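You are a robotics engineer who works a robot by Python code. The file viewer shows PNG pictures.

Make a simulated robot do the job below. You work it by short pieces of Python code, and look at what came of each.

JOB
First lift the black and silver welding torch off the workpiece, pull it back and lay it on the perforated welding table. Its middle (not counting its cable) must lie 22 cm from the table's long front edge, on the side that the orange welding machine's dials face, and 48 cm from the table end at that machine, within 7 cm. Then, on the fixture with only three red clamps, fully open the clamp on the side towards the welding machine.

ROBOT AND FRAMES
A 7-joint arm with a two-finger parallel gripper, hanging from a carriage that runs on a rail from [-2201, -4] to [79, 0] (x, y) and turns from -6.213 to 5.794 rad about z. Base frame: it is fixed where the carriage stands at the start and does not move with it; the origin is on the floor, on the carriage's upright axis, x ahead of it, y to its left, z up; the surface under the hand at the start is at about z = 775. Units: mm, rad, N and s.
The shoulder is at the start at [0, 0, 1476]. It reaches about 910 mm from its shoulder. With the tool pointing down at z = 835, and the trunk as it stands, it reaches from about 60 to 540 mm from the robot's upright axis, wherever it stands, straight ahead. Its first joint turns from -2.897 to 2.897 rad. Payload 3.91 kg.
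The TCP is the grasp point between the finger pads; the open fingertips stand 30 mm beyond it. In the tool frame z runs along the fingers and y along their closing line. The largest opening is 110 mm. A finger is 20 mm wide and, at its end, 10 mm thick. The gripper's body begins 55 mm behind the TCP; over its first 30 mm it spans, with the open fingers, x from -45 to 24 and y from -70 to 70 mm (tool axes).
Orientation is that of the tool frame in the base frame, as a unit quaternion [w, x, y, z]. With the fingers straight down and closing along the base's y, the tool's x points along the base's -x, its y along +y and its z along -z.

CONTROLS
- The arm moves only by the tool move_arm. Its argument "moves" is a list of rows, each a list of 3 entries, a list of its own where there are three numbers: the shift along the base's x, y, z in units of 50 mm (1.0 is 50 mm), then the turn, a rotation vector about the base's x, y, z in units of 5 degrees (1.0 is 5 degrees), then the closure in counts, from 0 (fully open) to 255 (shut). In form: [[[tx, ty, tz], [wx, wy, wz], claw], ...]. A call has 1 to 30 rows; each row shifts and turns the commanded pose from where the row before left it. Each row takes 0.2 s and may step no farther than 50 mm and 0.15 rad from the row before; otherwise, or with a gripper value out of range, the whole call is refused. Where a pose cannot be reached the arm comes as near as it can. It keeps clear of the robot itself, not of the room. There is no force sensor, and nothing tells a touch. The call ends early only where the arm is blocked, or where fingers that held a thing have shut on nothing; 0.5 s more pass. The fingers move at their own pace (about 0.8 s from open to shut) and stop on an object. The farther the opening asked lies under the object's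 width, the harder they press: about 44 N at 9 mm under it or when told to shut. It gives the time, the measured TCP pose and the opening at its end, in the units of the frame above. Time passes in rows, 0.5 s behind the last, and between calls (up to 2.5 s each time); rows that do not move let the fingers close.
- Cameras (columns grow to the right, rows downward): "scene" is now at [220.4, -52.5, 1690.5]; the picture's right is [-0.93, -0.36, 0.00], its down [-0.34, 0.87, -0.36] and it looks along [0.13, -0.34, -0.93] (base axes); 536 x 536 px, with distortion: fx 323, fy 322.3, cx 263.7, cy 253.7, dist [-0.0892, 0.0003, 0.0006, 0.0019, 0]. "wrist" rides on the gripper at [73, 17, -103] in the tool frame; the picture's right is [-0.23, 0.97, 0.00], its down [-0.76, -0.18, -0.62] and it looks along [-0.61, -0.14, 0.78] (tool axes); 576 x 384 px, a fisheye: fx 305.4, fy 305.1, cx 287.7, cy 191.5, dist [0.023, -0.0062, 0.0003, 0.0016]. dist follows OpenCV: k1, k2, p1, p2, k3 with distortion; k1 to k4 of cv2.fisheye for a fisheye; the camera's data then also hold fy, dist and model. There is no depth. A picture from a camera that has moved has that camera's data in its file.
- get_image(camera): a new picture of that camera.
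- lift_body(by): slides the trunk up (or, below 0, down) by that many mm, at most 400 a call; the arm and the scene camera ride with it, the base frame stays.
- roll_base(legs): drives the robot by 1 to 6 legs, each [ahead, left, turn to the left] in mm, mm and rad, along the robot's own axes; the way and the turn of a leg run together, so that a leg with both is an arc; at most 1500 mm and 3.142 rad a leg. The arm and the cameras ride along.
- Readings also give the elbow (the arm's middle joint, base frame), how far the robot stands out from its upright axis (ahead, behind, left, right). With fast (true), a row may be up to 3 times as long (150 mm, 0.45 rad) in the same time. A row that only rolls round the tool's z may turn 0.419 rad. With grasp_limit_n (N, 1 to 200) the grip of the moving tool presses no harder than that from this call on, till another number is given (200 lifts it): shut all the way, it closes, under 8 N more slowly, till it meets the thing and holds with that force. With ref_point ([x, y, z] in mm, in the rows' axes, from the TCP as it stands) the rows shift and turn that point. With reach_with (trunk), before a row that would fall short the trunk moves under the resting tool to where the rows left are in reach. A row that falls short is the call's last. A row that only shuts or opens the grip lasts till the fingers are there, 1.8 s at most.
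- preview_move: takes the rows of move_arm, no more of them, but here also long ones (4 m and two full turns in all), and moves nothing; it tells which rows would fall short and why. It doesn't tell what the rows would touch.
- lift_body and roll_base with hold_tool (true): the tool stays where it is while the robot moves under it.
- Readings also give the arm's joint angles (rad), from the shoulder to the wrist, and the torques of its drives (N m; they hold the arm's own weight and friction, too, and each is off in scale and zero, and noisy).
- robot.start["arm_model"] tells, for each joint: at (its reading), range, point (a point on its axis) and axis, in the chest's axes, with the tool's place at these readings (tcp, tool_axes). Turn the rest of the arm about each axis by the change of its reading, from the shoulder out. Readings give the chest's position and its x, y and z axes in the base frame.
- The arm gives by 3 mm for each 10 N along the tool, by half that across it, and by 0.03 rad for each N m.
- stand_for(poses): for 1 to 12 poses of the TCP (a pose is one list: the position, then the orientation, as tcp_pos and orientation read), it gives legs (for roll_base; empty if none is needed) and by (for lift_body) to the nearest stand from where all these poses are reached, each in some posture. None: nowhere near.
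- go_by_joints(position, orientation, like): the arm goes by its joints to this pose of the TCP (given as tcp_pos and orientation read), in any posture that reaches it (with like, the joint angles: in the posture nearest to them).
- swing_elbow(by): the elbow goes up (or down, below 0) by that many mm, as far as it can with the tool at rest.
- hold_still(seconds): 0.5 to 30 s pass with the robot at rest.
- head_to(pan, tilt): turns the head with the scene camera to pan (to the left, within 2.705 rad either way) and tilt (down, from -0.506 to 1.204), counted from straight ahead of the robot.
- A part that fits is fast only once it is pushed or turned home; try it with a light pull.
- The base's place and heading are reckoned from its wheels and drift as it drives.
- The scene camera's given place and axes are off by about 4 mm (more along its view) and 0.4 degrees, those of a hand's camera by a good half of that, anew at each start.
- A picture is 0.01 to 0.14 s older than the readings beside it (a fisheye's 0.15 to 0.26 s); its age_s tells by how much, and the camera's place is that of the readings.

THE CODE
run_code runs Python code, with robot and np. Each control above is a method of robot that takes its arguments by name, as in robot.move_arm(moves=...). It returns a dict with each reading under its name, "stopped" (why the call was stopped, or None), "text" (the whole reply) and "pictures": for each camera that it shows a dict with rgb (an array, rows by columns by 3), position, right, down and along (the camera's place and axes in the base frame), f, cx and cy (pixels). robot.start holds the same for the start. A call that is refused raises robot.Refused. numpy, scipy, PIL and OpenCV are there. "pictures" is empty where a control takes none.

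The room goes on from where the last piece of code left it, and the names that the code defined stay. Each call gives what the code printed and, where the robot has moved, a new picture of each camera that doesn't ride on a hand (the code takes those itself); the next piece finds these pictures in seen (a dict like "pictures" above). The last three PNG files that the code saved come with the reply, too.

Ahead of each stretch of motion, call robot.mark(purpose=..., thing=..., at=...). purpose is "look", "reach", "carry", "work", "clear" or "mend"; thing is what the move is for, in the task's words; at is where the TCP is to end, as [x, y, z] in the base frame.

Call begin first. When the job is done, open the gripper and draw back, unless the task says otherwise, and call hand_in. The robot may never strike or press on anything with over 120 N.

Request:
begin()

```text
The code runs in /workdir/runs/start0.
t: 0.0
tcp_pos: [362.3, -294.9, 1049.5]
orientation: [0.0, 0.0, 1.0, 0.0]
width: 110.0
joint angles: [0.644, 0.293, 0.047, 1.703, -0.016, -1.997, -0.696]
joint torques: [-0.06, 14.6, -0.83, 6.58, 0.0, 0.04, -0.11]
elbow: [109.7, -84.0, 1144.0]
trunk travel left (down, up): [-399.0, 181.0]
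robot x, y, heading: [-2.7, 3.0, -0.002]
stands out: [418.0, 99.0, 99.0, 365.0]
chest position: [0.1, -0.6, 1477.1]
chest axes: [[1.0, 0.0, 0.0], [0.0, 1.0, 0.0], [0.0, 0.0, 1.0]]
head pan, tilt: [-1.201, 1.201]
at 0 s; pictures: scene
```

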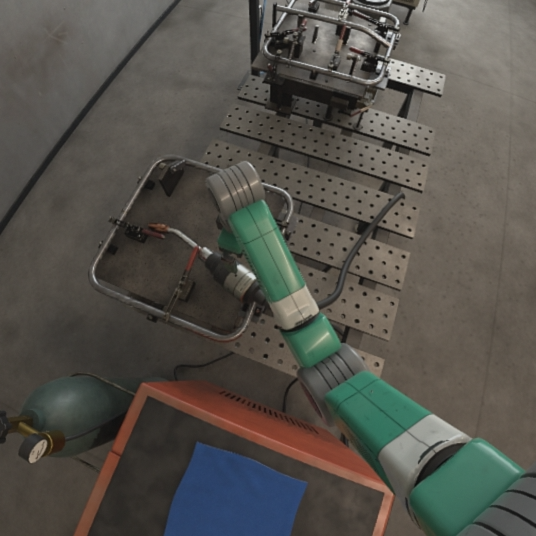

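```python
import numpy as np, cv2, json
from PIL import Image
print(robot.start.keys())
print(robot.start['text'])
print(robot.start['arm_model'])
s=robot.get_image(camera='scene'); w=robot.get_image(camera='wrist')
print(s.keys(), s['text'])
S0=s['pictures']['scene']; W0=w['pictures']['wrist']
for p in (S0,W0): print({k:v for k,v in p.items() if k!='rgb'})
def save(p,name,sc=2,box=None):
    im=Image.fromarray(p['rgb'])
    if box: im=im.crop(box)
    im=im.resize((int(im.width*sc),int(im.height*sc)),Image.LANCZOS); im.save(name)
save(S0,'s0.png',2); save(W0,'w0.png',2); save(S0,'s0c.png',4,(70,130,330,370))
```

```text
dict_keys(['stopped', 'text', 't', 'tcp_pos', 'orientation', 'width', 'joint angles', 'joint torques', 'elbow', 'trunk travel left (down, up)', 'robot x, y, heading', 'stands out', 'chest position', 'chest axes', 'head pan, tilt', 'pictures', 'arm_model'])
t: 0.0
tcp_pos: [362.3, -294.9, 1049.5]
orientation: [0.0, 0.0, 1.0, 0.0]
width: 110.0
joint angles: [0.644, 0.293, 0.047, 1.703, -0.016, -1.997, -0.696]
joint torques: [-0.06, 14.6, -0.83, 6.58, 0.0, 0.04, -0.11]
elbow: [109.7, -84.0, 1144.0]
trunk travel left (down, up): [-399.0, 181.0]
robot x, y, heading: [-2.7, 3.0, -0.002]
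stands out: [418.0, 99.0, 99.0, 365.0]
chest position: [0.1, -0.6, 1477.1]
chest axes: [[1.0, 0.0, 0.0], [0.0, 1.0, 0.0], [0.0, 0.0, 1.0]]
head pan, tilt: [-1.201, 1.201]
{'at': [0.6435, 0.29374, 0.04747, 1.70396, -0.01501, -1.99753, -0.69551], 'range': [[-2.86234, 2.86234], [-1.15192, 2.16421], [-2.56563, 2.56563], [0.03491, 2.56563], [-2.86234, 2.86234], [-2.00713, 2.00713], [-3.00197, 3.00197]], 'point': [[0.0, 0.0, 102.8], [0.0, 0.0, 0.0], [24.7, -18.5, -102.1], [110.0, -84.7, -329.5], [199.3, -158.5, -318.0], [363.0, -295.1, -221.1], [363.0, -295.1, -291.1]], 'axis': [[0.0, 0.0, -1.0], [-0.6, -0.8, 0.0], [0.2317, -0.1738, -0.9572], [-0.6357, -0.7718, -0.0138], [0.699, -0.5832, 0.4138], [-0.6406, -0.7679, -0.0001], [0.0, 0.0, -1.0]], 'slides': [False, False, False, False, False, False, False], 'tcp': [363.0, -295.1, -426.1], 'tool_axes': [[-1.0, -0.0003, 0.0], [-0.0003, 1.0, 0.0], [0.0, 0.0, -1.0]]}
dict_keys(['stopped', 'text', 'taken', 'pictures']) taken
{'position': array([ 220.4,  -52.5, 1690.5]), 'right': array([-0.9324, -0.3615,  0.    ]), 'down': array([-0.3369,  0.869 , -0.3624]), 'along': array([ 0.131 , -0.3379, -0.932 ]), 'f': 323.0, 'cx': 263.7, 'cy': 253.7, 'fy': 322.3, 'dist': array([-0.0892,  0.0003,  0.0006,  0.0019,  0.    ]), 'model': 'radial', 'age_s': 0.025}
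{'position': array([ 289.1, -278.3, 1151.9]), 'right': array([ 2.265e-01,  9.740e-01, -5.000e-04]), 'down': array([ 0.7623, -0.1771,  0.6224]), 'along': array([ 0.6062, -0.1414, -0.7826]), 'f': 305.4, 'cx': 287.7, 'cy': 191.5, 'fy': 305.1, 'dist': array([ 0.023 , -0.0062,  0.0003,  0.0016]), 'model': 'fisheye', 'age_s': 0.241}
at 0 s; pictures: s0.png, w0.png, s0c.png
```

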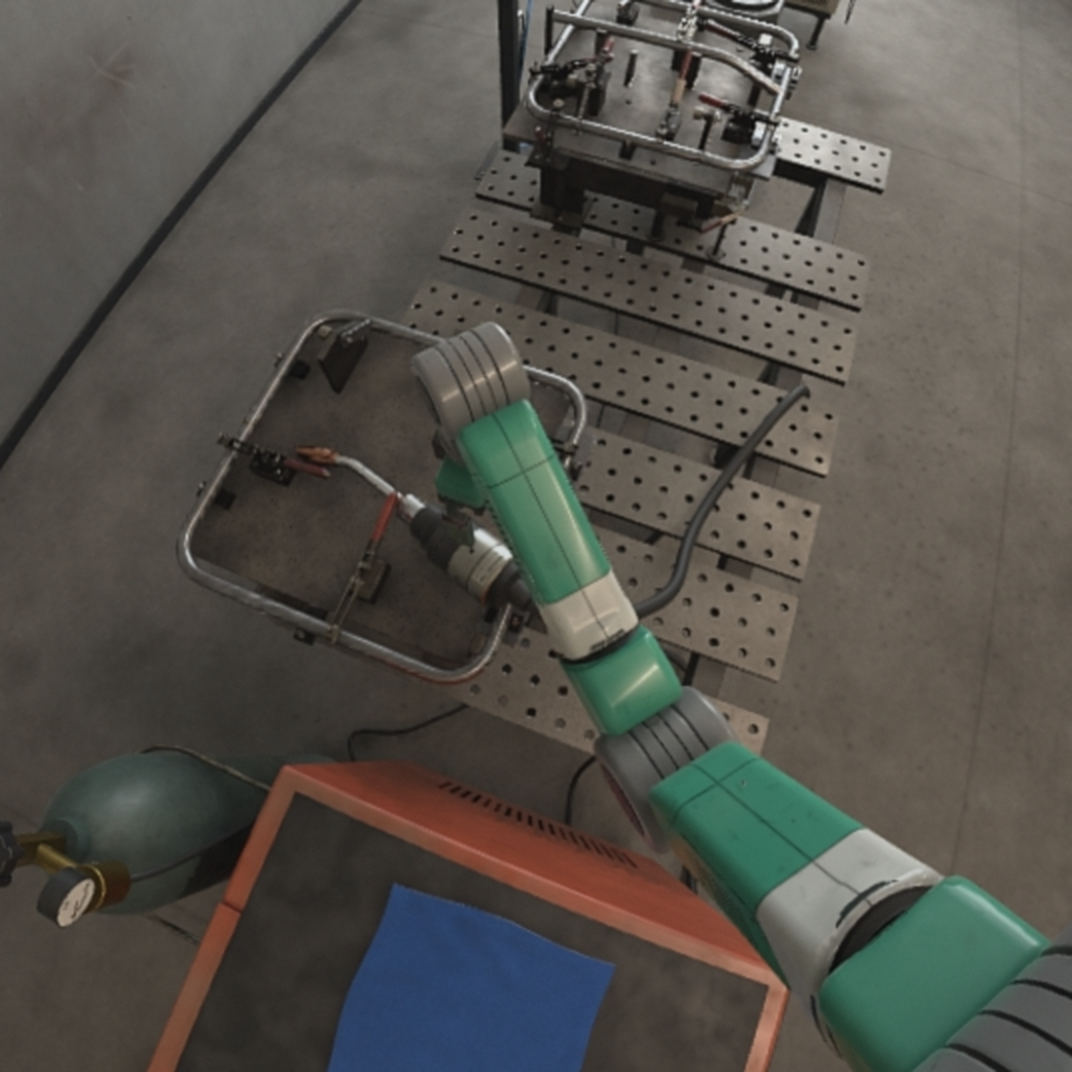

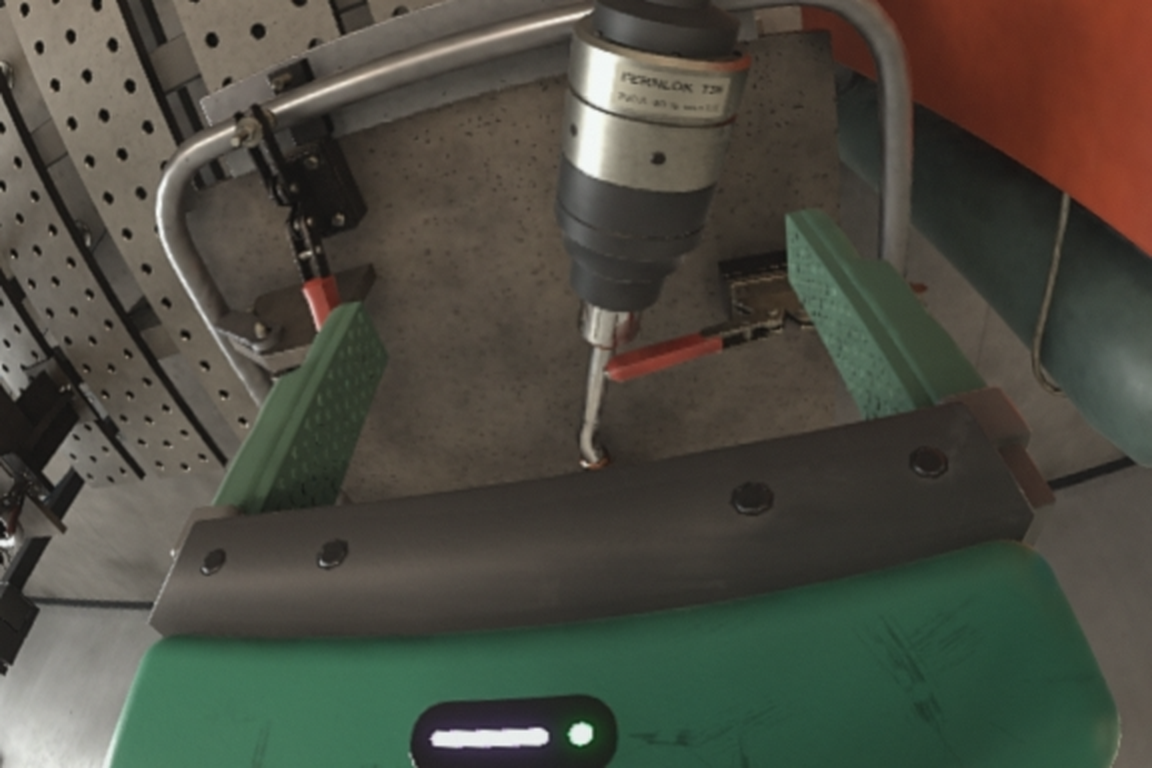

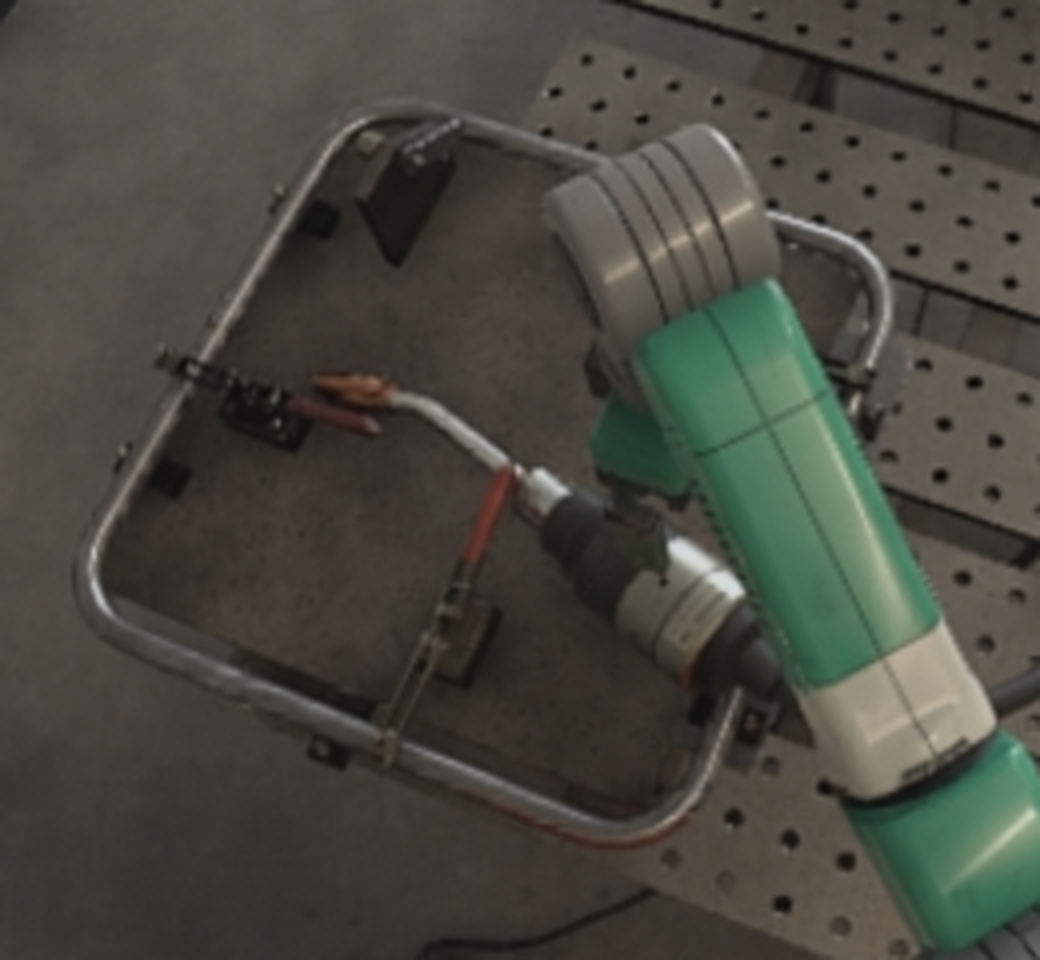

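```python
def ray(p,u,v):
    K=np.array([[p['f'],0,p['cx']],[0,p['fy'],p['cy']],[0,0,1.]])
    pt=np.array([[[u,v]]],float)
    if p['model']=='fisheye': n=cv2.fisheye.undistortPoints(pt,K,np.array(p['dist'],float).reshape(4,1))[0,0]
    else: n=cv2.undistortPointsIter(pt,K,np.array(p['dist'],float),None,None,(3,100,1e-9))[0,0]
    d=n[0]*np.array(p['right'])+n[1]*np.array(p['down'])+np.array(p['along'])
    return np.array(p['position'],float), d/np.linalg.norm(d)
def onz(p,u,v,z):
    o,d=ray(p,u,v); return o+d*(z-o[2])/d[2]
def proj(p,X):
    X=np.atleast_2d(np.array(X,float))-p['position']
    R=np.array([p['right'],p['down'],p['along']]); C=X@R.T
    K=np.array([[p['f'],0,p['cx']],[0,p['fy'],p['cy']],[0,0,1.]])
    if p['model']=='fisheye':
        r=np.hypot(C[:,0],C[:,1]); th=np.arctan2(r,C[:,2]); k=p['dist']
        td=th*(1+k[0]*th**2+k[1]*th**4+k[2]*th**6+k[3]*th**8)
        return np.stack([p['cx']+p['f']*td*C[:,0]/(r+1e-9),p['cy']+p['fy']*td*C[:,1]/(r+1e-9)],1)
    return cv2.projectPoints(C,np.zeros(3),np.zeros(3),K,np.array(p['dist'],float))[0][:,0]
def tri(*obs):
    A=np.zeros((3,3));b=np.zeros(3);rs=[]
    for p,u,v in obs:
        o,d=ray(p,u,v);M=np.eye(3)-np.outer(d,d);A+=M;b+=M@o;rs.append((o,M))
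    X=np.linalg.solve(A,b)
    return X.round(1),[round(float(np.linalg.norm(M@(X-o))),1) for o,M in rs]
def ortho(p,z,x0,x1,y0,y1,res=1.0,grid=50,gain=1.5):
    xs=np.arange(x1,x0,-res); ys=np.arange(y0,y1,res)
    XX,YY=np.meshgrid(xs,ys)
    P=np.stack([XX.ravel(),YY.ravel(),np.full(XX.size,z)],1)
    uv=proj(p,P).astype(np.float32)
    im=cv2.remap(p['rgb'],uv[:,0].reshape(XX.shape),uv[:,1].reshape(XX.shape),cv2.INTER_CUBIC)
    im=np.clip(im*gain,0,255).astype(np.uint8); ov=im.copy()
    for x in range(int(np.ceil(x0/grid))*grid,int(x1),grid):
        c=int((x1-x)/res); cv2.line(ov,(c,0),(c,im.shape[0]),(255,255,0),1)
    for y in range(int(np.ceil(y0/grid))*grid,int(y1),grid):
        r=int((y-y0)/res); cv2.line(ov,(0,r),(im.shape[1],r),(255,255,0),1)
    im=cv2.addWeighted(im,.8,ov,.2,0)
    for x in range(int(np.ceil(x0/grid))*grid,int(x1),grid):
        c=int((x1-x)/res); cv2.putText(im,str(x),(c+2,12),0,.4,(255,255,0))
    for y in range(int(np.ceil(y0/grid))*grid,int(y1),grid):
        r=int((y-y0)/res); cv2.putText(im,str(y),(2,r-2),0,.4,(255,255,0))
    return im
def zoom(p,name,box,sc=6,gain=1.4,pts=None,step=10):
    im=Image.fromarray(np.clip(p['rgb']*gain,0,255).astype(np.uint8)).crop(box)
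    im=np.array(im.resize((im.width*sc,im.height*sc),Image.BICUBIC))
    for u in range((box[0]//step+1)*step,box[2],step):
        c=int((u-box[0]+.5)*sc); cv2.line(im,(c,0),(c,6),(255,255,0)); cv2.putText(im,str(u),(c-10,18),0,.35,(255,255,0))
    for v in range((box[1]//step+1)*step,box[3],step):
        r=int((v-box[1]+.5)*sc); cv2.line(im,(0,r),(6,r),(255,255,0)); cv2.putText(im,str(v),(8,r+4),0,.35,(255,255,0))
    if pts is not None:
        for u,v in proj(p,pts): cv2.circle(im,(int((u-box[0]+.5)*sc),int((v-box[1]+.5)*sc)),2,(0,255,255),-1)
    Image.fromarray(im).save(name)
np.set_printoptions(suppress=True,precision=3)
print('handle tip',tri((S0,70+507/4-.5,130+470/4-.5),(W0,304,186)))
print('handle base',tri((S0,70+470/4-.5,130+560/4-.5),(W0,359,170)))
print('neck base',tri((S0,70+525/4-.5,130+480/4-.5),(W0,302,172)))
print('clamp2 spindle',tri((S0,70+870/4-.5,130+376/4-.5),(W0,123,64)))
zoom(S0,'a.png',(200,170,420,400),5)
zoom(W0,'b.png',(0,0,240,250),4)
zoom(W0,'c.png',(250,0,490,250),4)
```

```text
handle tip (array([ 529.3, -312.1,  836. ]), [0.6, 0.6])
handle base (array([ 523.6, -239.6,  833.2]), [1.5, 1.5])
neck base (array([ 518. , -312.9,  821.3]), [0.8, 0.8])
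clamp2 spindle (array([ 315.9, -493. ,  803.4]), [1.4, 1.4])
at 0 s; pictures: a.png, b.png, c.png
```

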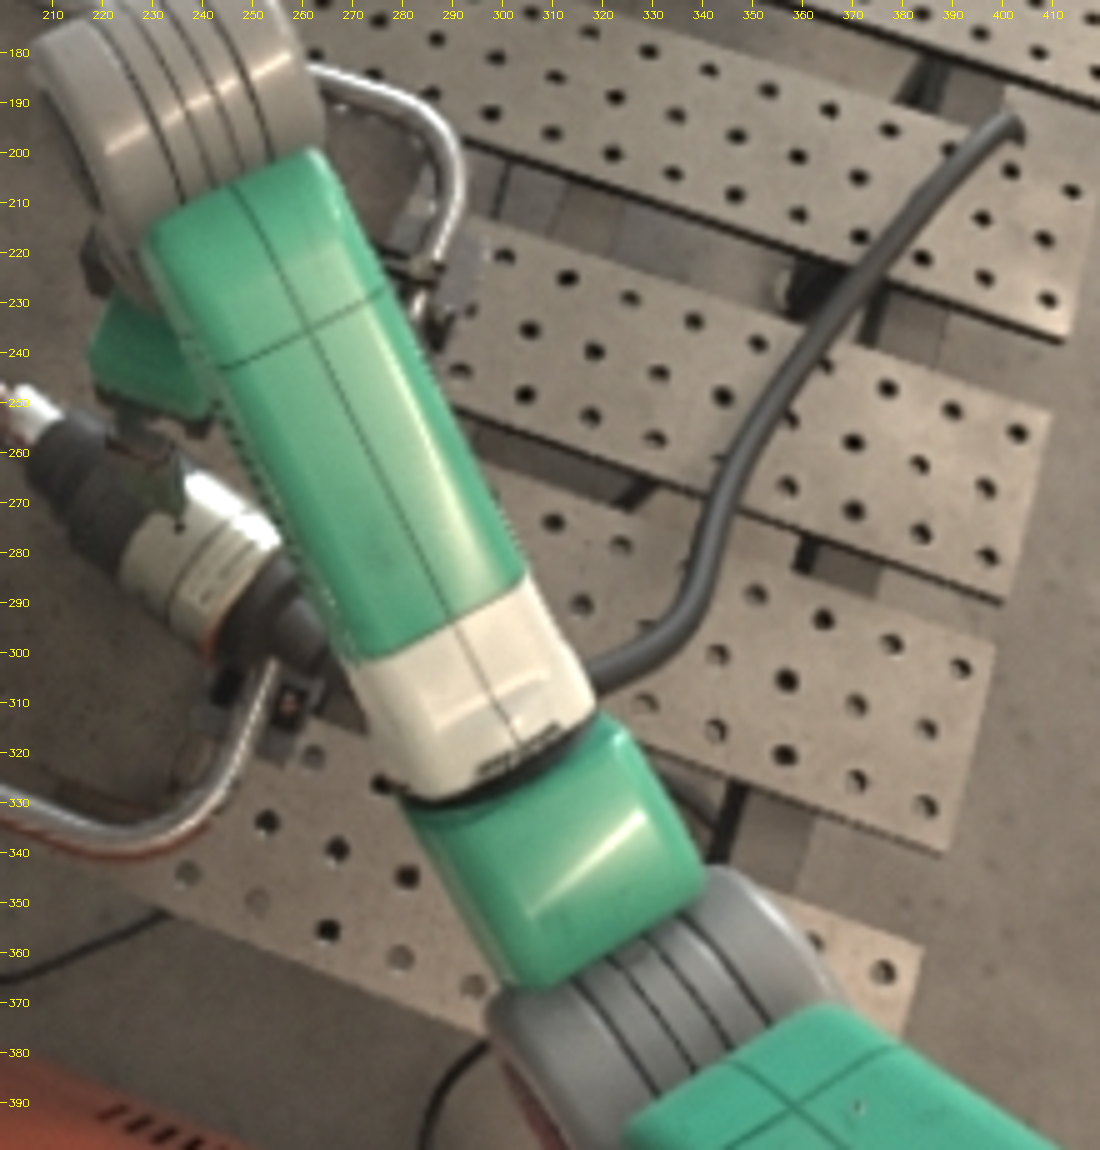

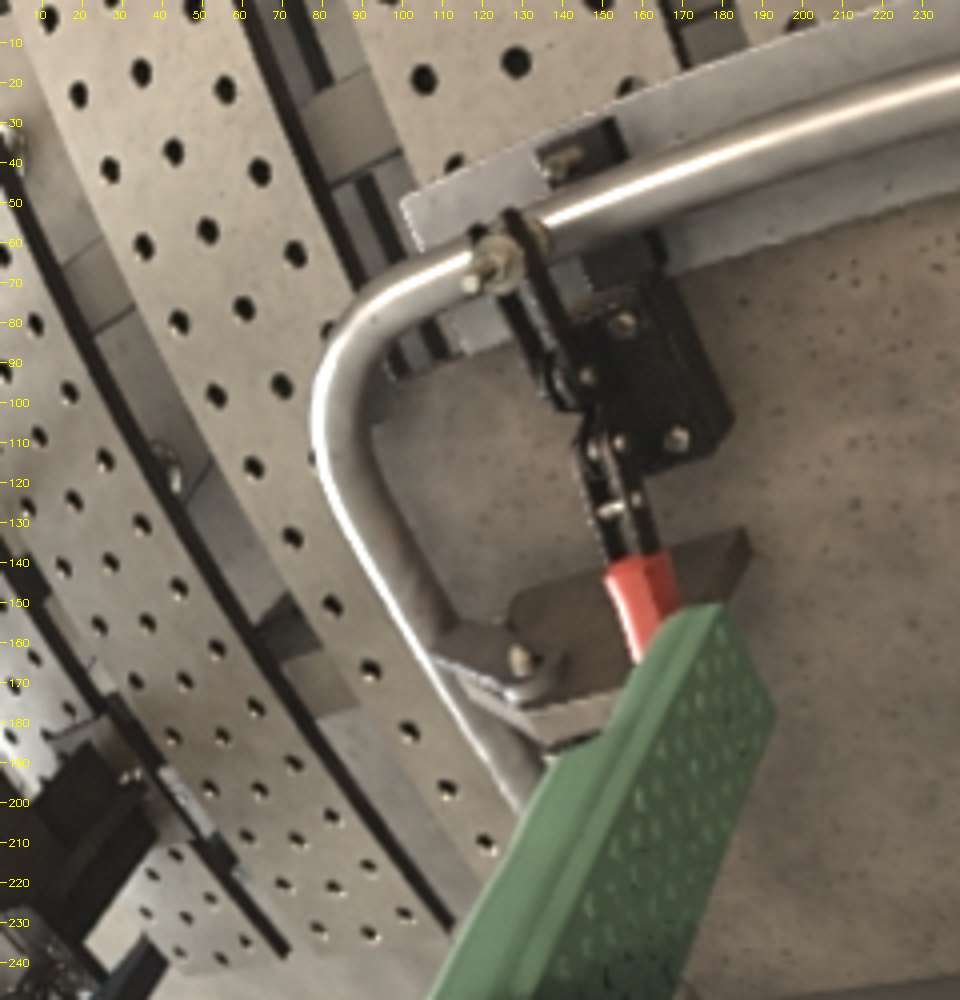

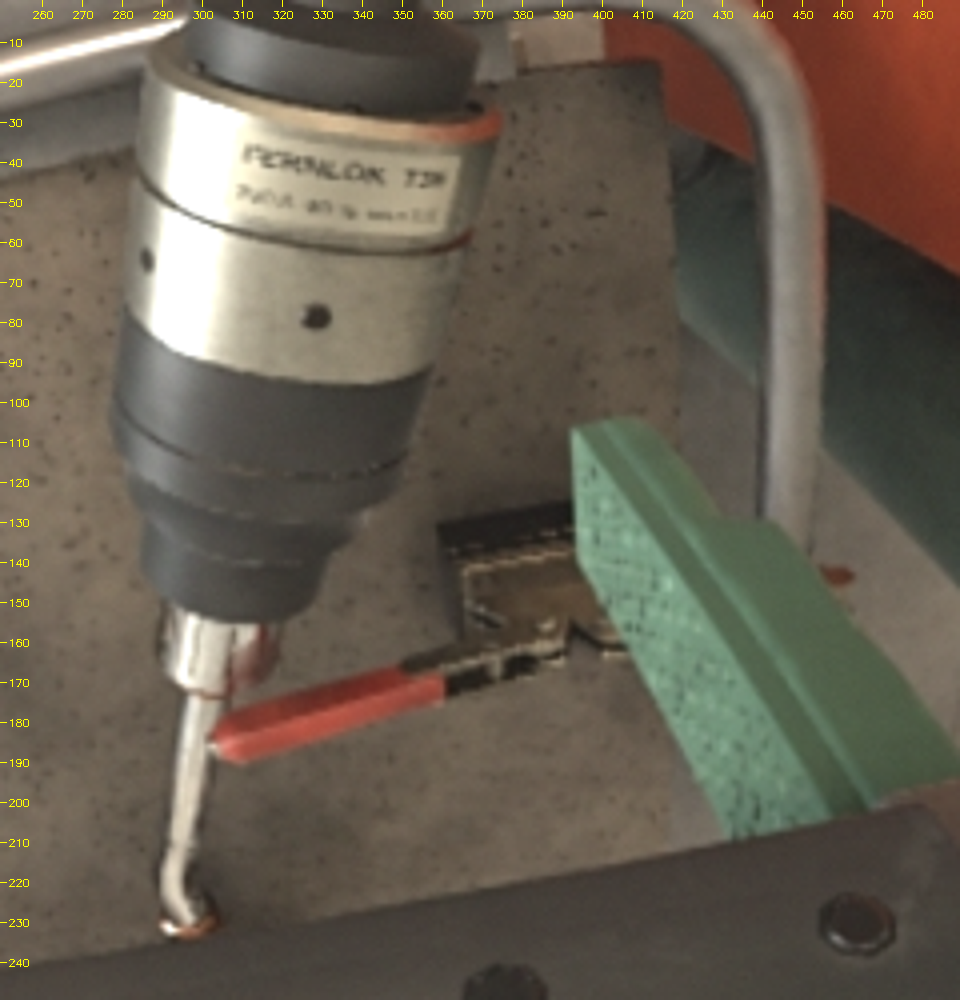

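```python
for z in (550,600,650,700):
    a=onz(S0,300.4,220.8,z); b=onz(S0,403,256,z); c=onz(S0,397,281,z)
    print(z,a,b,np.linalg.norm(a-b)/8,np.linalg.norm(c-b)/2)
print(tri((S0,300.4,220.8),(W0,112.5,40)),tri((S0,313,225),(W0,105,19)),tri((S0,300.4,220.8),(W0,105,19)))
print(tri((S0,305.3,235.5),(W0,128,14.5)))
Image.fromarray(ortho(S0,600,-300,850,-1100,100,res=1.1)).save('a.png')
Image.fromarray(ortho(W0,600,-300,850,-1100,100,res=1.1)).save('b.png')
```

```text
550 [ 296.058 -648.799  550.   ] [-120.64  -650.355  550.   ] 52.08758142957915 53.464764741086455
600 [ 292.741 -622.657  600.   ] [-105.689 -624.144  600.   ] 49.80403993770808 51.120846953226454
650 [ 289.424 -596.515  650.   ] [ -90.737 -597.934  650.   ] 47.520498445837006 48.77692916536645
700 [ 286.107 -570.373  700.   ] [ -75.786 -571.724  700.   ] 45.23695695396594 46.43301137750647
(array([ 284.9, -586.6,  661.2]), [5.2, 5.2]) (array([ 240. , -604.5,  628.7]), [3.9, 3.9]) (array([ 267.7, -464.9,  873.8]), [14.4, 14.4])
(array([ 253.1, -540.3,  659.3]), [2.8, 2.8])
at 0 s; pictures: a.png, b.png
```

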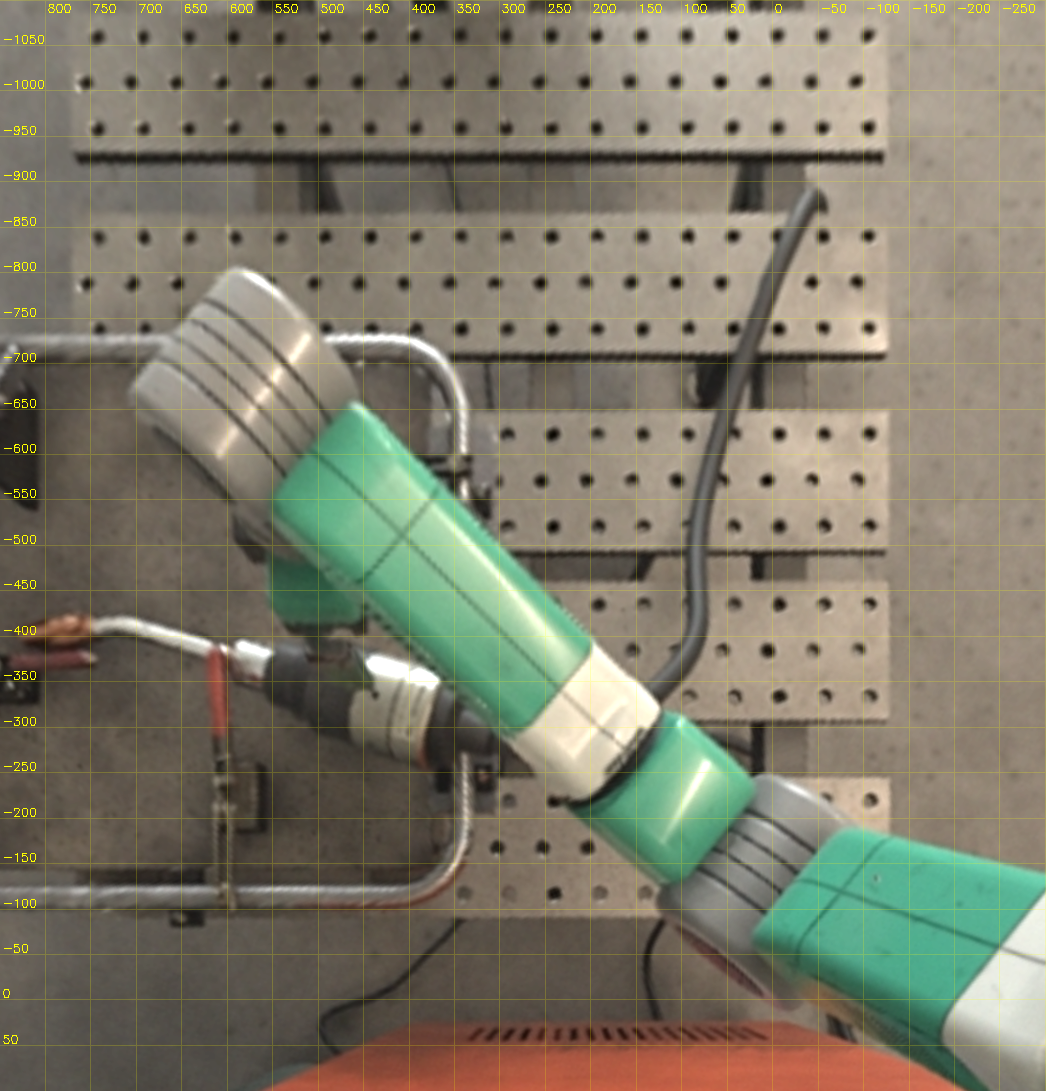

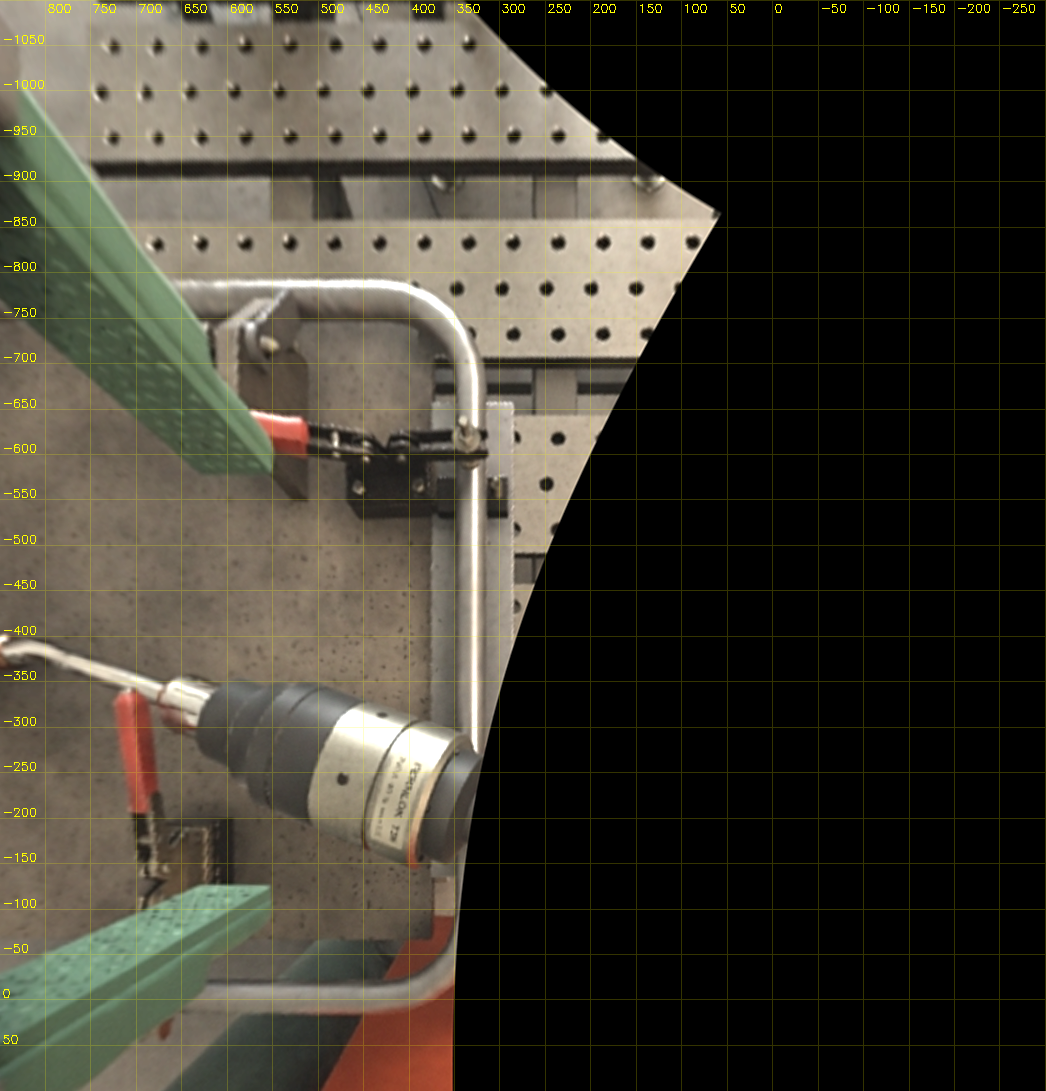

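```python
zoom(S0,'a.png',(180,230,290,330),10,gain=1.8,step=5)
zoom(S0,'b.png',(100,200,210,280),10,gain=1.8,step=5)
zoom(S0,'c.png',(140,235,220,335),11,gain=2.2,step=5)
```

```text
at 0 s; pictures: a.png, b.png, c.png
```

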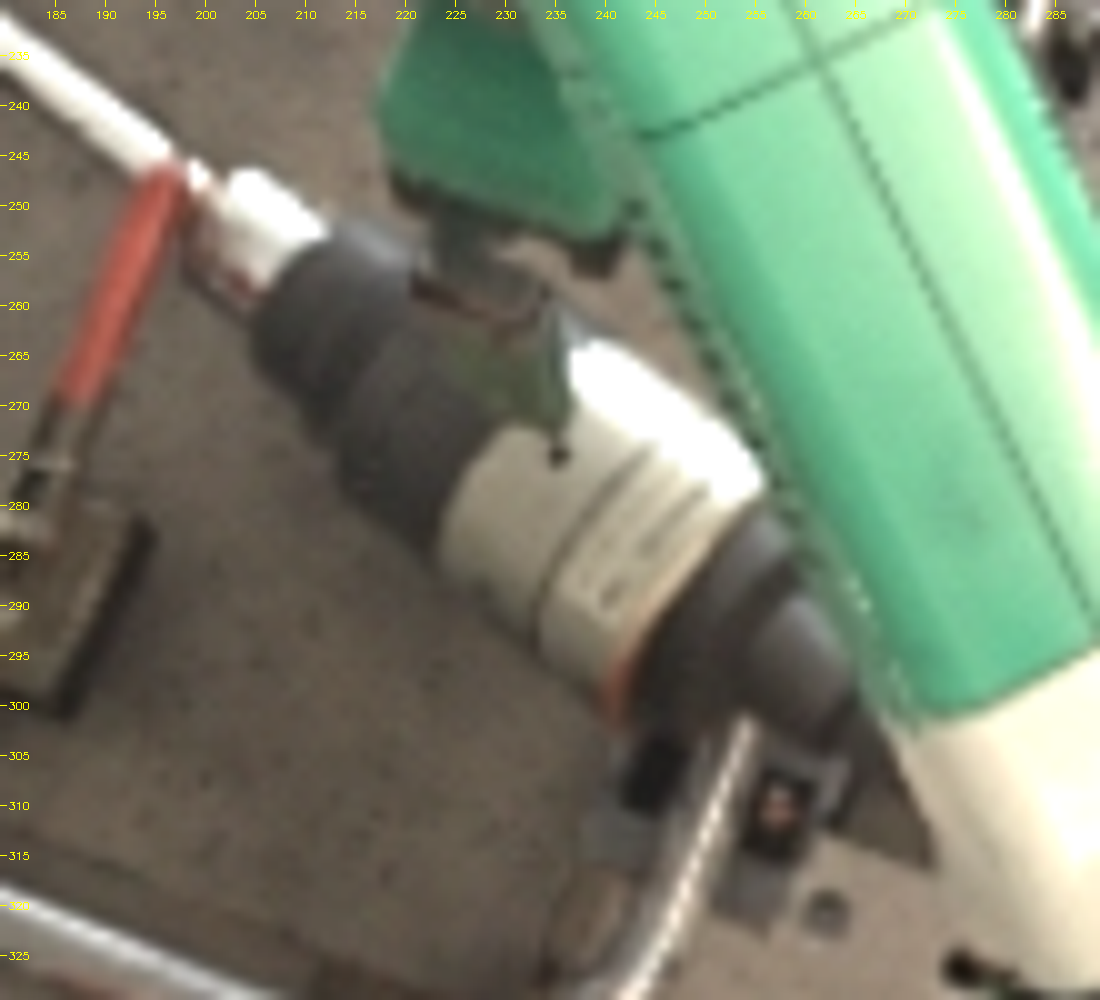

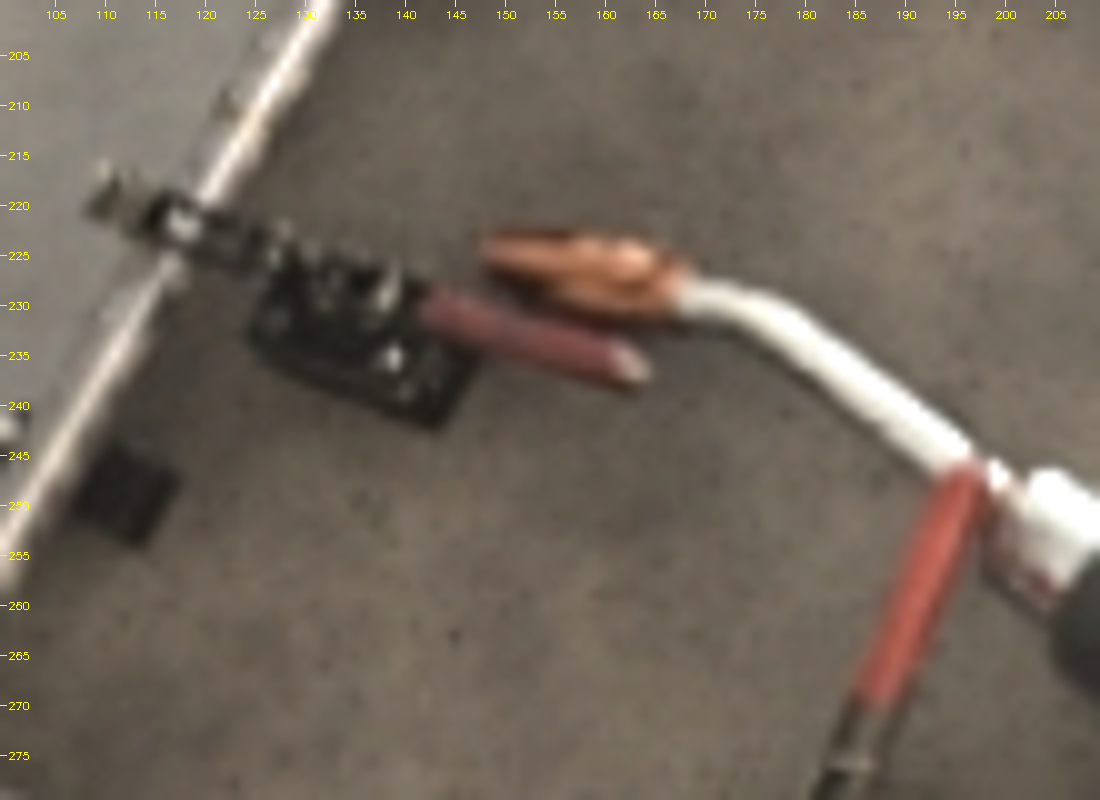

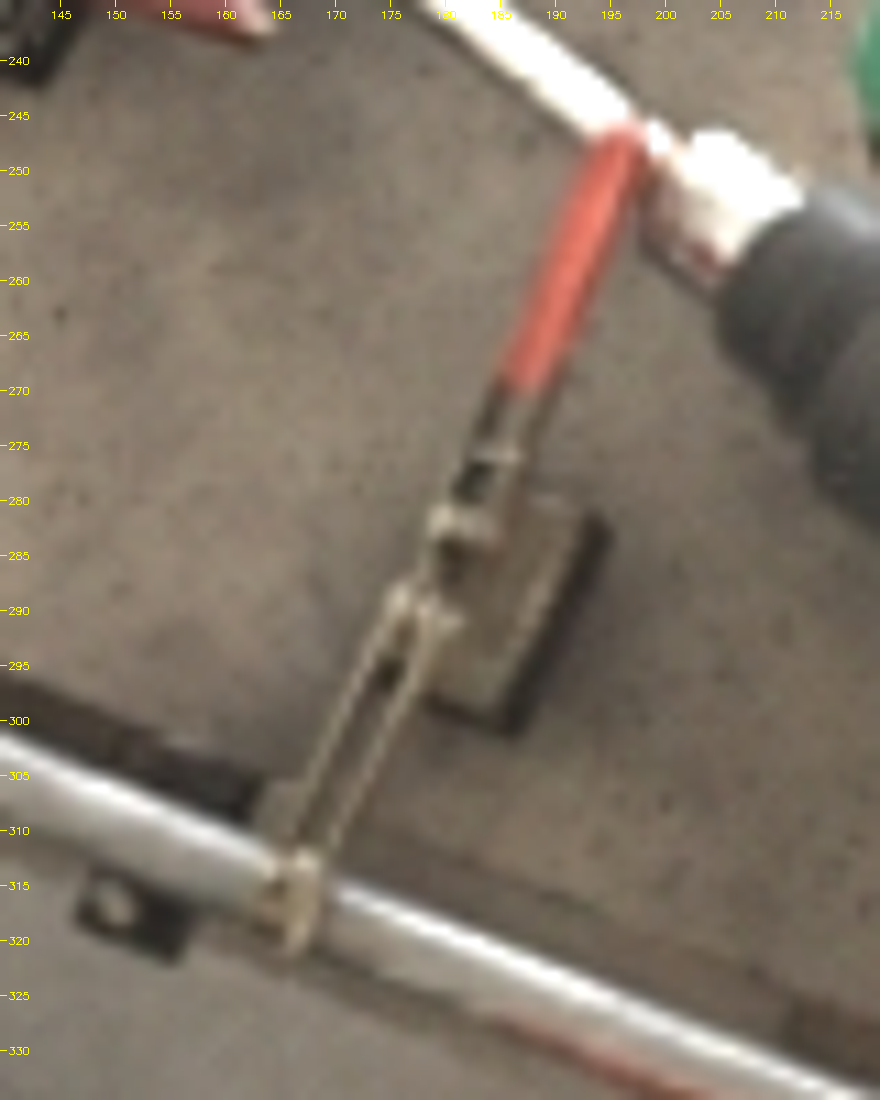

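```python
from scipy.optimize import least_squares
from scipy.spatial.transform import Rotation as Rot
print('screw',tri((S0,235.3,275),(W0,328.6,78.7)))
print('nozzle base',tri((S0,166,228),(W0,296.5,228)))
print('bend',tri((S0,176,231),(W0,293.5,219)))
sil=[(W0,284.5,22),(W0,282.5,44),(W0,279.5,78),(W0,277,103),(W0,374.5,29),(W0,367,57),(W0,357,92),(W0,350,115),
(S0,222.5,285.5),(S0,232.5,295),(S0,240,301.5),(S0,239,262.5),(S0,245,266.5),(S0,251.5,271)]
def res(q):
    c=np.array([380,q[0],q[1]]);a=np.array([1,q[2],q[3]]);a=a/np.linalg.norm(a);r=[]
    for p,u,v in sil:
        o,d=ray(p,u,v);n=np.cross(d,a);n/=np.linalg.norm(n);r.append(abs((o-c)@n)-q[4])
    for p,u,v in [(W0,304,162),(W0,306.5,146),(W0,298,190),(W0,295.5,208),(S0,205,254),(S0,190,241.5),(S0,182,235.5)]:
        o,d=ray(p,u,v);n=np.cross(d,a);n/=np.linalg.norm(n);r.append((o-c)@n)
    return r
f=least_squares(res,[-270,840,-.3,-.1,44]);print(f.x,f.fun)
C=np.array([380,f.x[0],f.x[1]]);A=np.array([1,f.x[2],f.x[3]]);A/=np.linalg.norm(A);print(C,A)
def ring(c,a,r,n=40):
    e=np.cross(a,[0,0,1.]);e/=np.linalg.norm(e);g=np.cross(e,a)
    t=np.linspace(0,np.pi,n);return c+r*(np.outer(np.cos(t),e)+np.outer(np.sin(t),g))
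pts=np.vstack([ring(C+A*s,A,f.x[4]) for s in (-40,0,40)]+[C+np.outer(np.arange(-150,300,10),A)])
zoom(S0,'a.png',(140,210,300,330),7,pts=pts); zoom(W0,'b.png',(250,0,490,250),4,pts=pts)
print(onz(S0,147.5,224,780))
```

```text
screw (array([ 380.3, -261.9,  882.9]), [1.4, 1.4])
nozzle base (array([ 671.7, -353.5,  769.1]), [2.5, 2.5])
bend (array([ 626.2, -348.6,  792.7]), [1.7, 1.7])
[-264.081  841.534   -0.348   -0.173   41.309] [ 1.25   0.902  0.352  0.33   0.998  0.745  0.116 -0.586 -2.547  0.195
  0.937 -1.993 -0.799  0.101 -0.309  0.388  0.491 -0.972 -0.658  0.744
 -0.087]
[ 380.    -264.081  841.534] [ 0.932 -0.324 -0.162]
[ 730.38  -343.653  780.   ]
at 0 s; pictures: a.png, b.png
```

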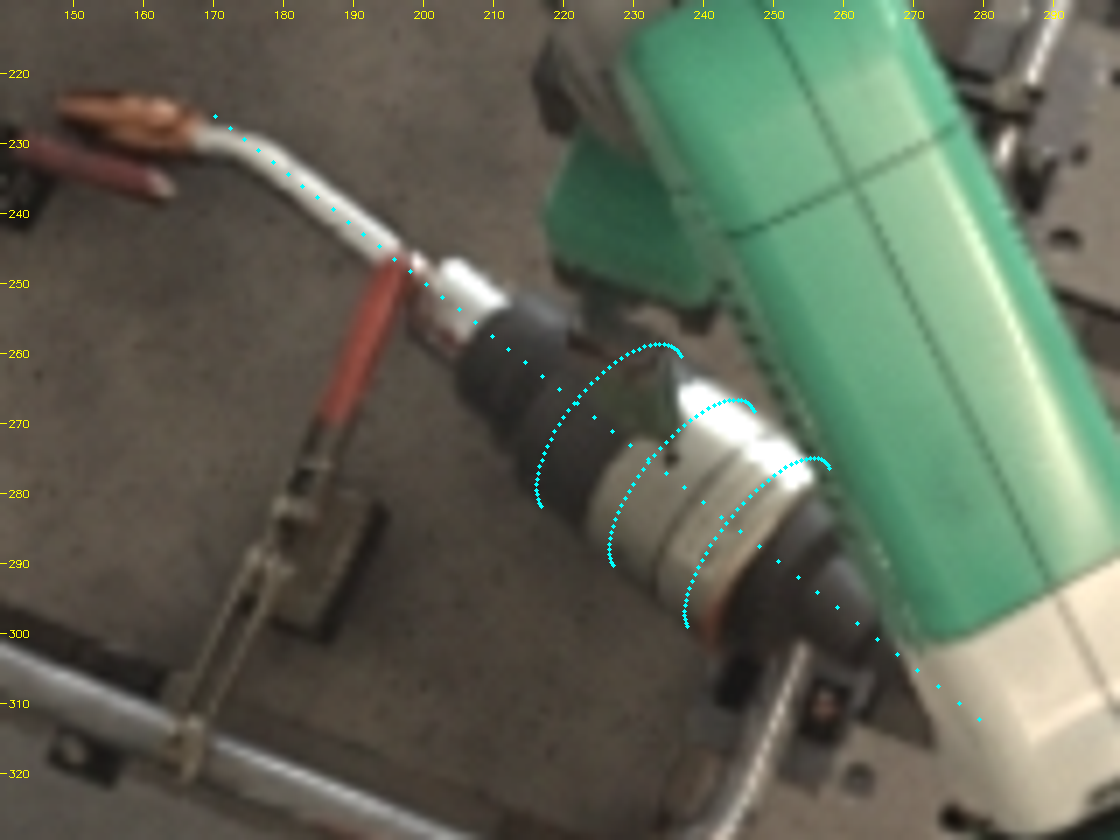

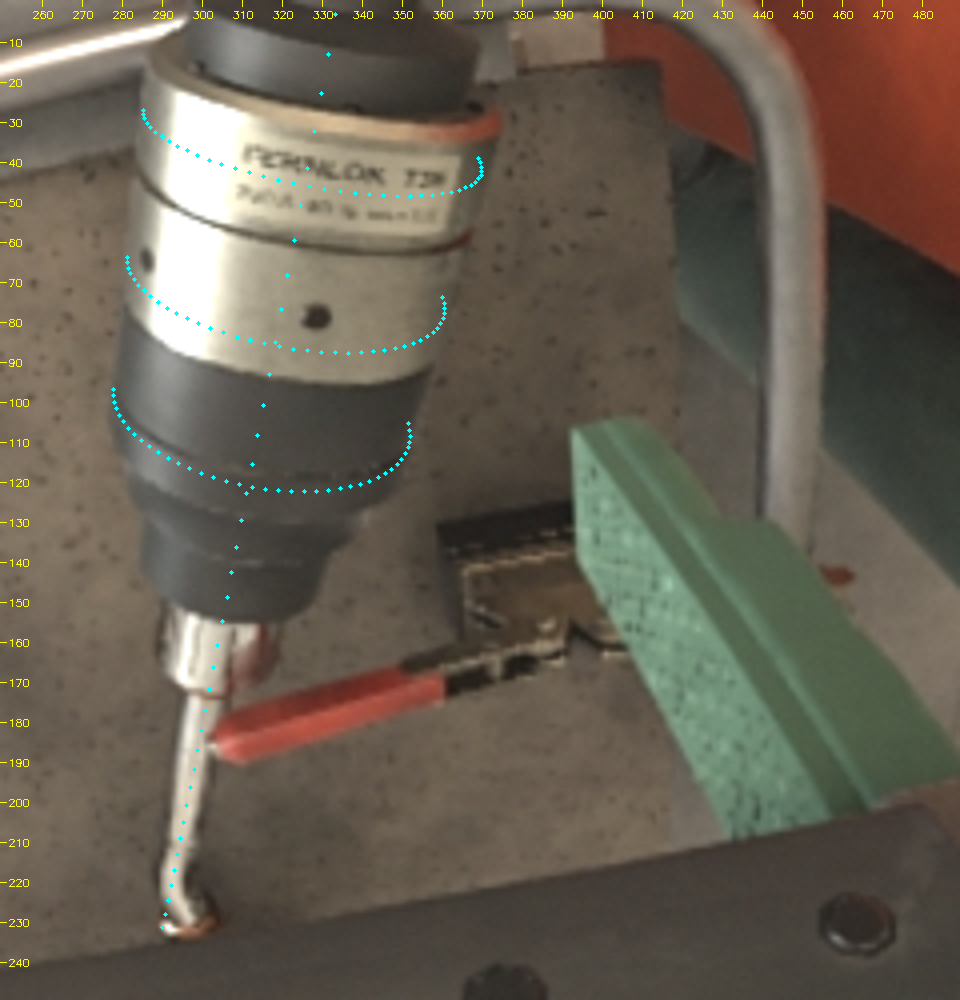

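```python
def q2R(q): return Rot.from_quat([q[1],q[2],q[3],q[0]])
def R2q(R):
    q=R.as_quat(); return [q[3],q[0],q[1],q[2]]
cur={'p':np.array(robot.start['tcp_pos'],float),'R':q2R(robot.start['orientation']),'c':0}
def rows_for(wps,step=35,astep=0.12,start=None):
    st=start or cur; p,R,c=st['p'].copy(),st['R'],st['c']; rows=[]
    for wp in wps:
        p1=np.array(wp[0],float); R1=wp[1] if wp[1] is not None else R; c1=wp[2] if len(wp)>2 and wp[2] is not None else c
        sp=wp[3] if len(wp)>3 else step
        rv=(R1*R.inv()).as_rotvec(); n=max(1,int(np.ceil(np.linalg.norm(p1-p)/sp)),int(np.ceil(np.linalg.norm(rv)/astep)))
        for i in range(n): rows.append([((p1-p)/n/50).tolist(),(np.degrees(rv)/n/5).tolist(),int(c1)])
        p,R,c=p1,R1,c1
    return rows,{'p':p,'R':R,'c':c}
def go(wps,step=35,astep=0.12,**kw):
    global last
    rows,end=rows_for(wps,step,astep); r=robot.move_arm(moves=rows,**kw); last=r
    print(len(rows),'rows; stopped:',r['stopped']); print(r['text'])
    if r['stopped']: cur.update(p=np.array(r['tcp_pos'],float),R=q2R(r['orientation']),c=end['c'])
    else: cur.update(end)
    print('err',np.array(r['tcp_pos'])-end['p'],np.degrees((q2R(r['orientation'])*end['R'].inv()).as_rotvec()))
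    return r
def pic(c): return robot.get_image(camera=c)['pictures'][c]
ty=np.cross([0,0,1.],A);ty/=np.linalg.norm(ty);tz=np.cross(-A,ty)
Rg=Rot.from_matrix(np.stack([-A,ty,tz],1)); G=C+A*20+tz*1
print(G,Rg.as_matrix())
rows,_=rows_for([(G-tz*95,Rg),(G,Rg)])
print(robot.preview_move(moves=rows)['text'])
Rdown=q2R([0,0,1,0])
def yawR(d): return Rot.from_euler('z',d,degrees=True)*Rdown
print(robot.stand_for(poses=[list(G)+R2q(Rg),[40,-510,637]+R2q(yawR(-50))])['text'])
for uv in [(143,383),(200,381),(394,492),(150,390)]:
    o,d=ray(S0,*uv); print(uv,[ (o+d*(z-o[2])/d[2]).round() for z in (100,600,1000,1100,1200)])
```

```text
[ 398.489 -270.512  837.314] [[-0.932  0.329 -0.153]
 [ 0.324  0.944  0.053]
 [ 0.162  0.    -0.987]]
every row is in reach
legs: []
by: -300.0
(143, 383) [array([737., 184., 100.]), array([575., 109., 600.]), array([ 445.,   50., 1000.]), array([ 412.,   35., 1100.]), array([ 380.,   20., 1200.])]
(200, 381) [array([491.,  72., 100.]), array([406.,  33., 600.]), array([ 338.,    2., 1000.]), array([ 321.,   -6., 1100.]), array([ 304.,  -14., 1200.])]
(394, 492) [array([-483.,  204.,  100.]), array([-262.,  123.,  600.]), array([ -85.,   59., 1000.]), array([ -41.,   43., 1100.]), array([   3.,   26., 1200.])]
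(150, 390) [array([692., 198., 100.]), array([544., 120., 600.]), array([ 425.,   56., 1000.]), array([ 395.,   41., 1100.]), array([ 366.,   25., 1200.])]
at 0 s; pictures: scene
```

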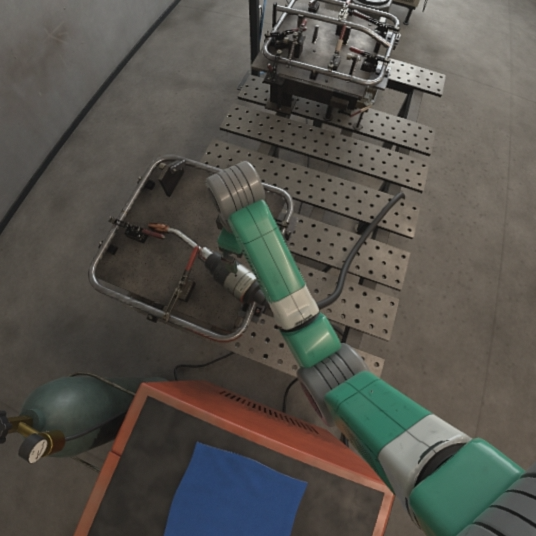

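```python
o,d=ray(S0,143,383)
for uv in [(420,34),(500,82),(570,124)]:
    o2,d2=ray(W0,*uv); t=np.linalg.solve(np.array([d[:2],-d2[:2]]).T,(o2-o)[:2]); print(o+d*t[0],o2+d2*t[1])
robot.mark(purpose='reach',thing='welding torch',at=G.tolist())
r=go([(G-tz*95,Rg,0)],step=30,astep=0.09)
W1=pic('wrist');S1=pic('scene');save(W1,'a.png',2)
```

```text
[485.894  68.794 873.18 ] [485.894  68.794 276.35 ]
[496.62   73.694 840.162] [496.62   73.694 674.321]
[480.071  66.134 891.107] [480.071  66.134 870.274]
5 rows; stopped: None
t: 1.5
tcp_pos: [414.1, -275.6, 930.9]
orientation: [-0.082, 0.166, 0.983, 0.012]
width: 110.0
joint angles: [0.529, 0.44, 0.063, 1.133, -0.073, -1.731, -0.255]
joint torques: [0.25, 17.47, -0.29, 6.51, 0.0, -0.19, -0.06]
elbow: [160.2, -93.5, 1169.8]
joints allow a turn about the tool's z of: [3.491, -2.967]
trunk travel left (down, up): [-399.0, 181.0]
robot x, y, heading: [-2.7, 3.0, -0.002]
stands out: [505.0, 97.0, 97.0, 348.0]
chest position: [-0.1, -0.5, 1477.1]
chest axes: [[1.0, 0.0, -0.0002], [0.0, 1.0, 0.0002], [0.0002, -0.0002, 1.0]]
head pan, tilt: [-1.201, 1.201]
err [ 1.107 -0.042 -0.165] [-0.131  0.257  0.028]
at 2 s; pictures: scene, a.png
```

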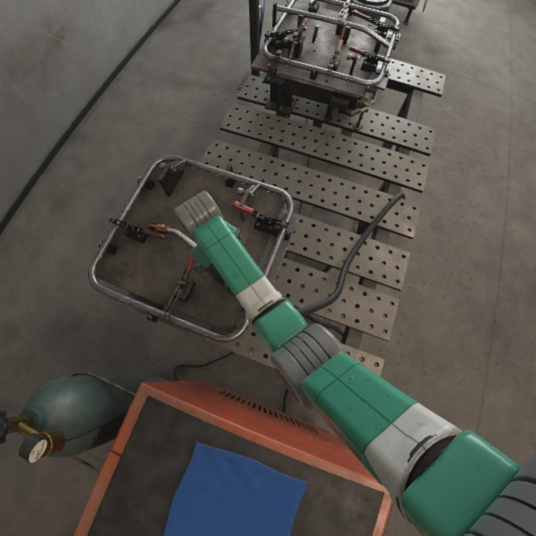

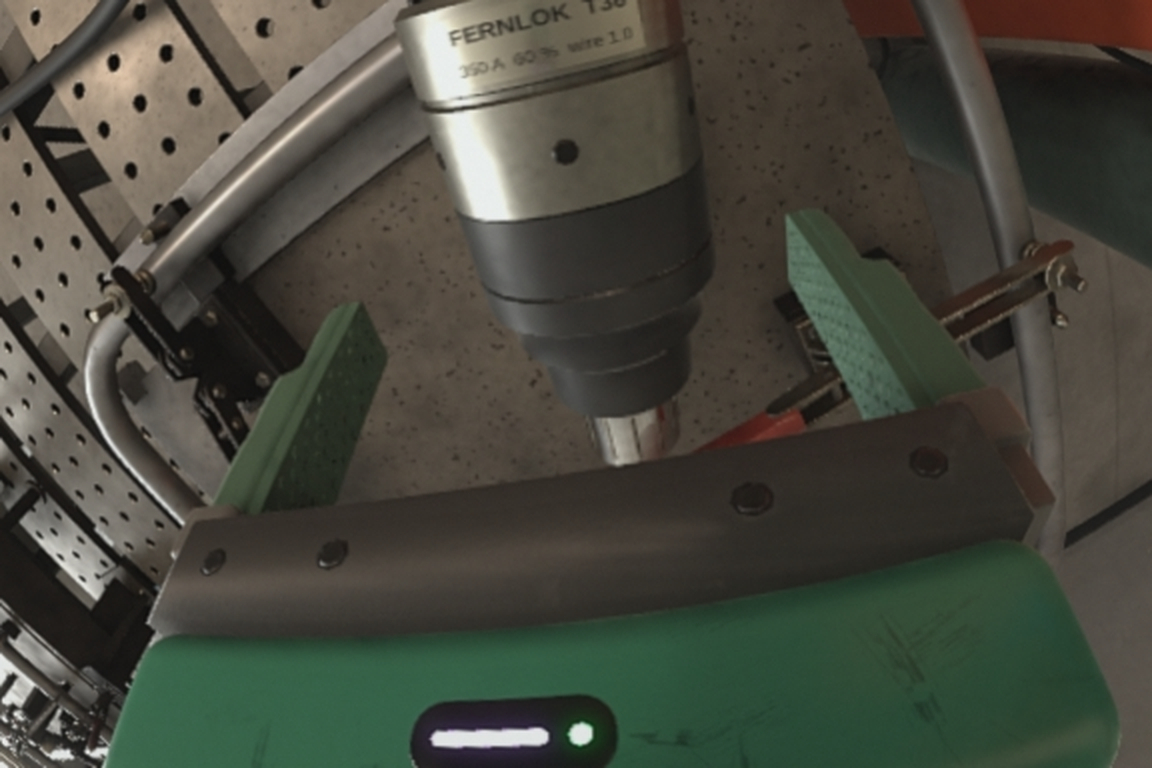

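```python
print('screw',tri((W1,282.3,75.5),(W0,328.6,78.7)),tri((W1,282.3,75.5),(W0,328.6,78.7),(S0,235.3,275)))
pts=np.vstack([ring(C+A*s,A,42) for s in (-55,10,37)]+[C+np.outer(np.arange(-150,300,10),A)])
zoom(W1,'a.png',(170,0,420,250),4,pts=pts)
zoom(W1,'b.png',(340,90,570,250),5,gain=2)
```

```text
screw (array([ 380.3, -261.1,  878.7]), [0.0, 0.0]) (array([ 380.1, -261.4,  883. ]), [0.8, 1.3, 1.7])
at 2 s; pictures: a.png, b.png
```

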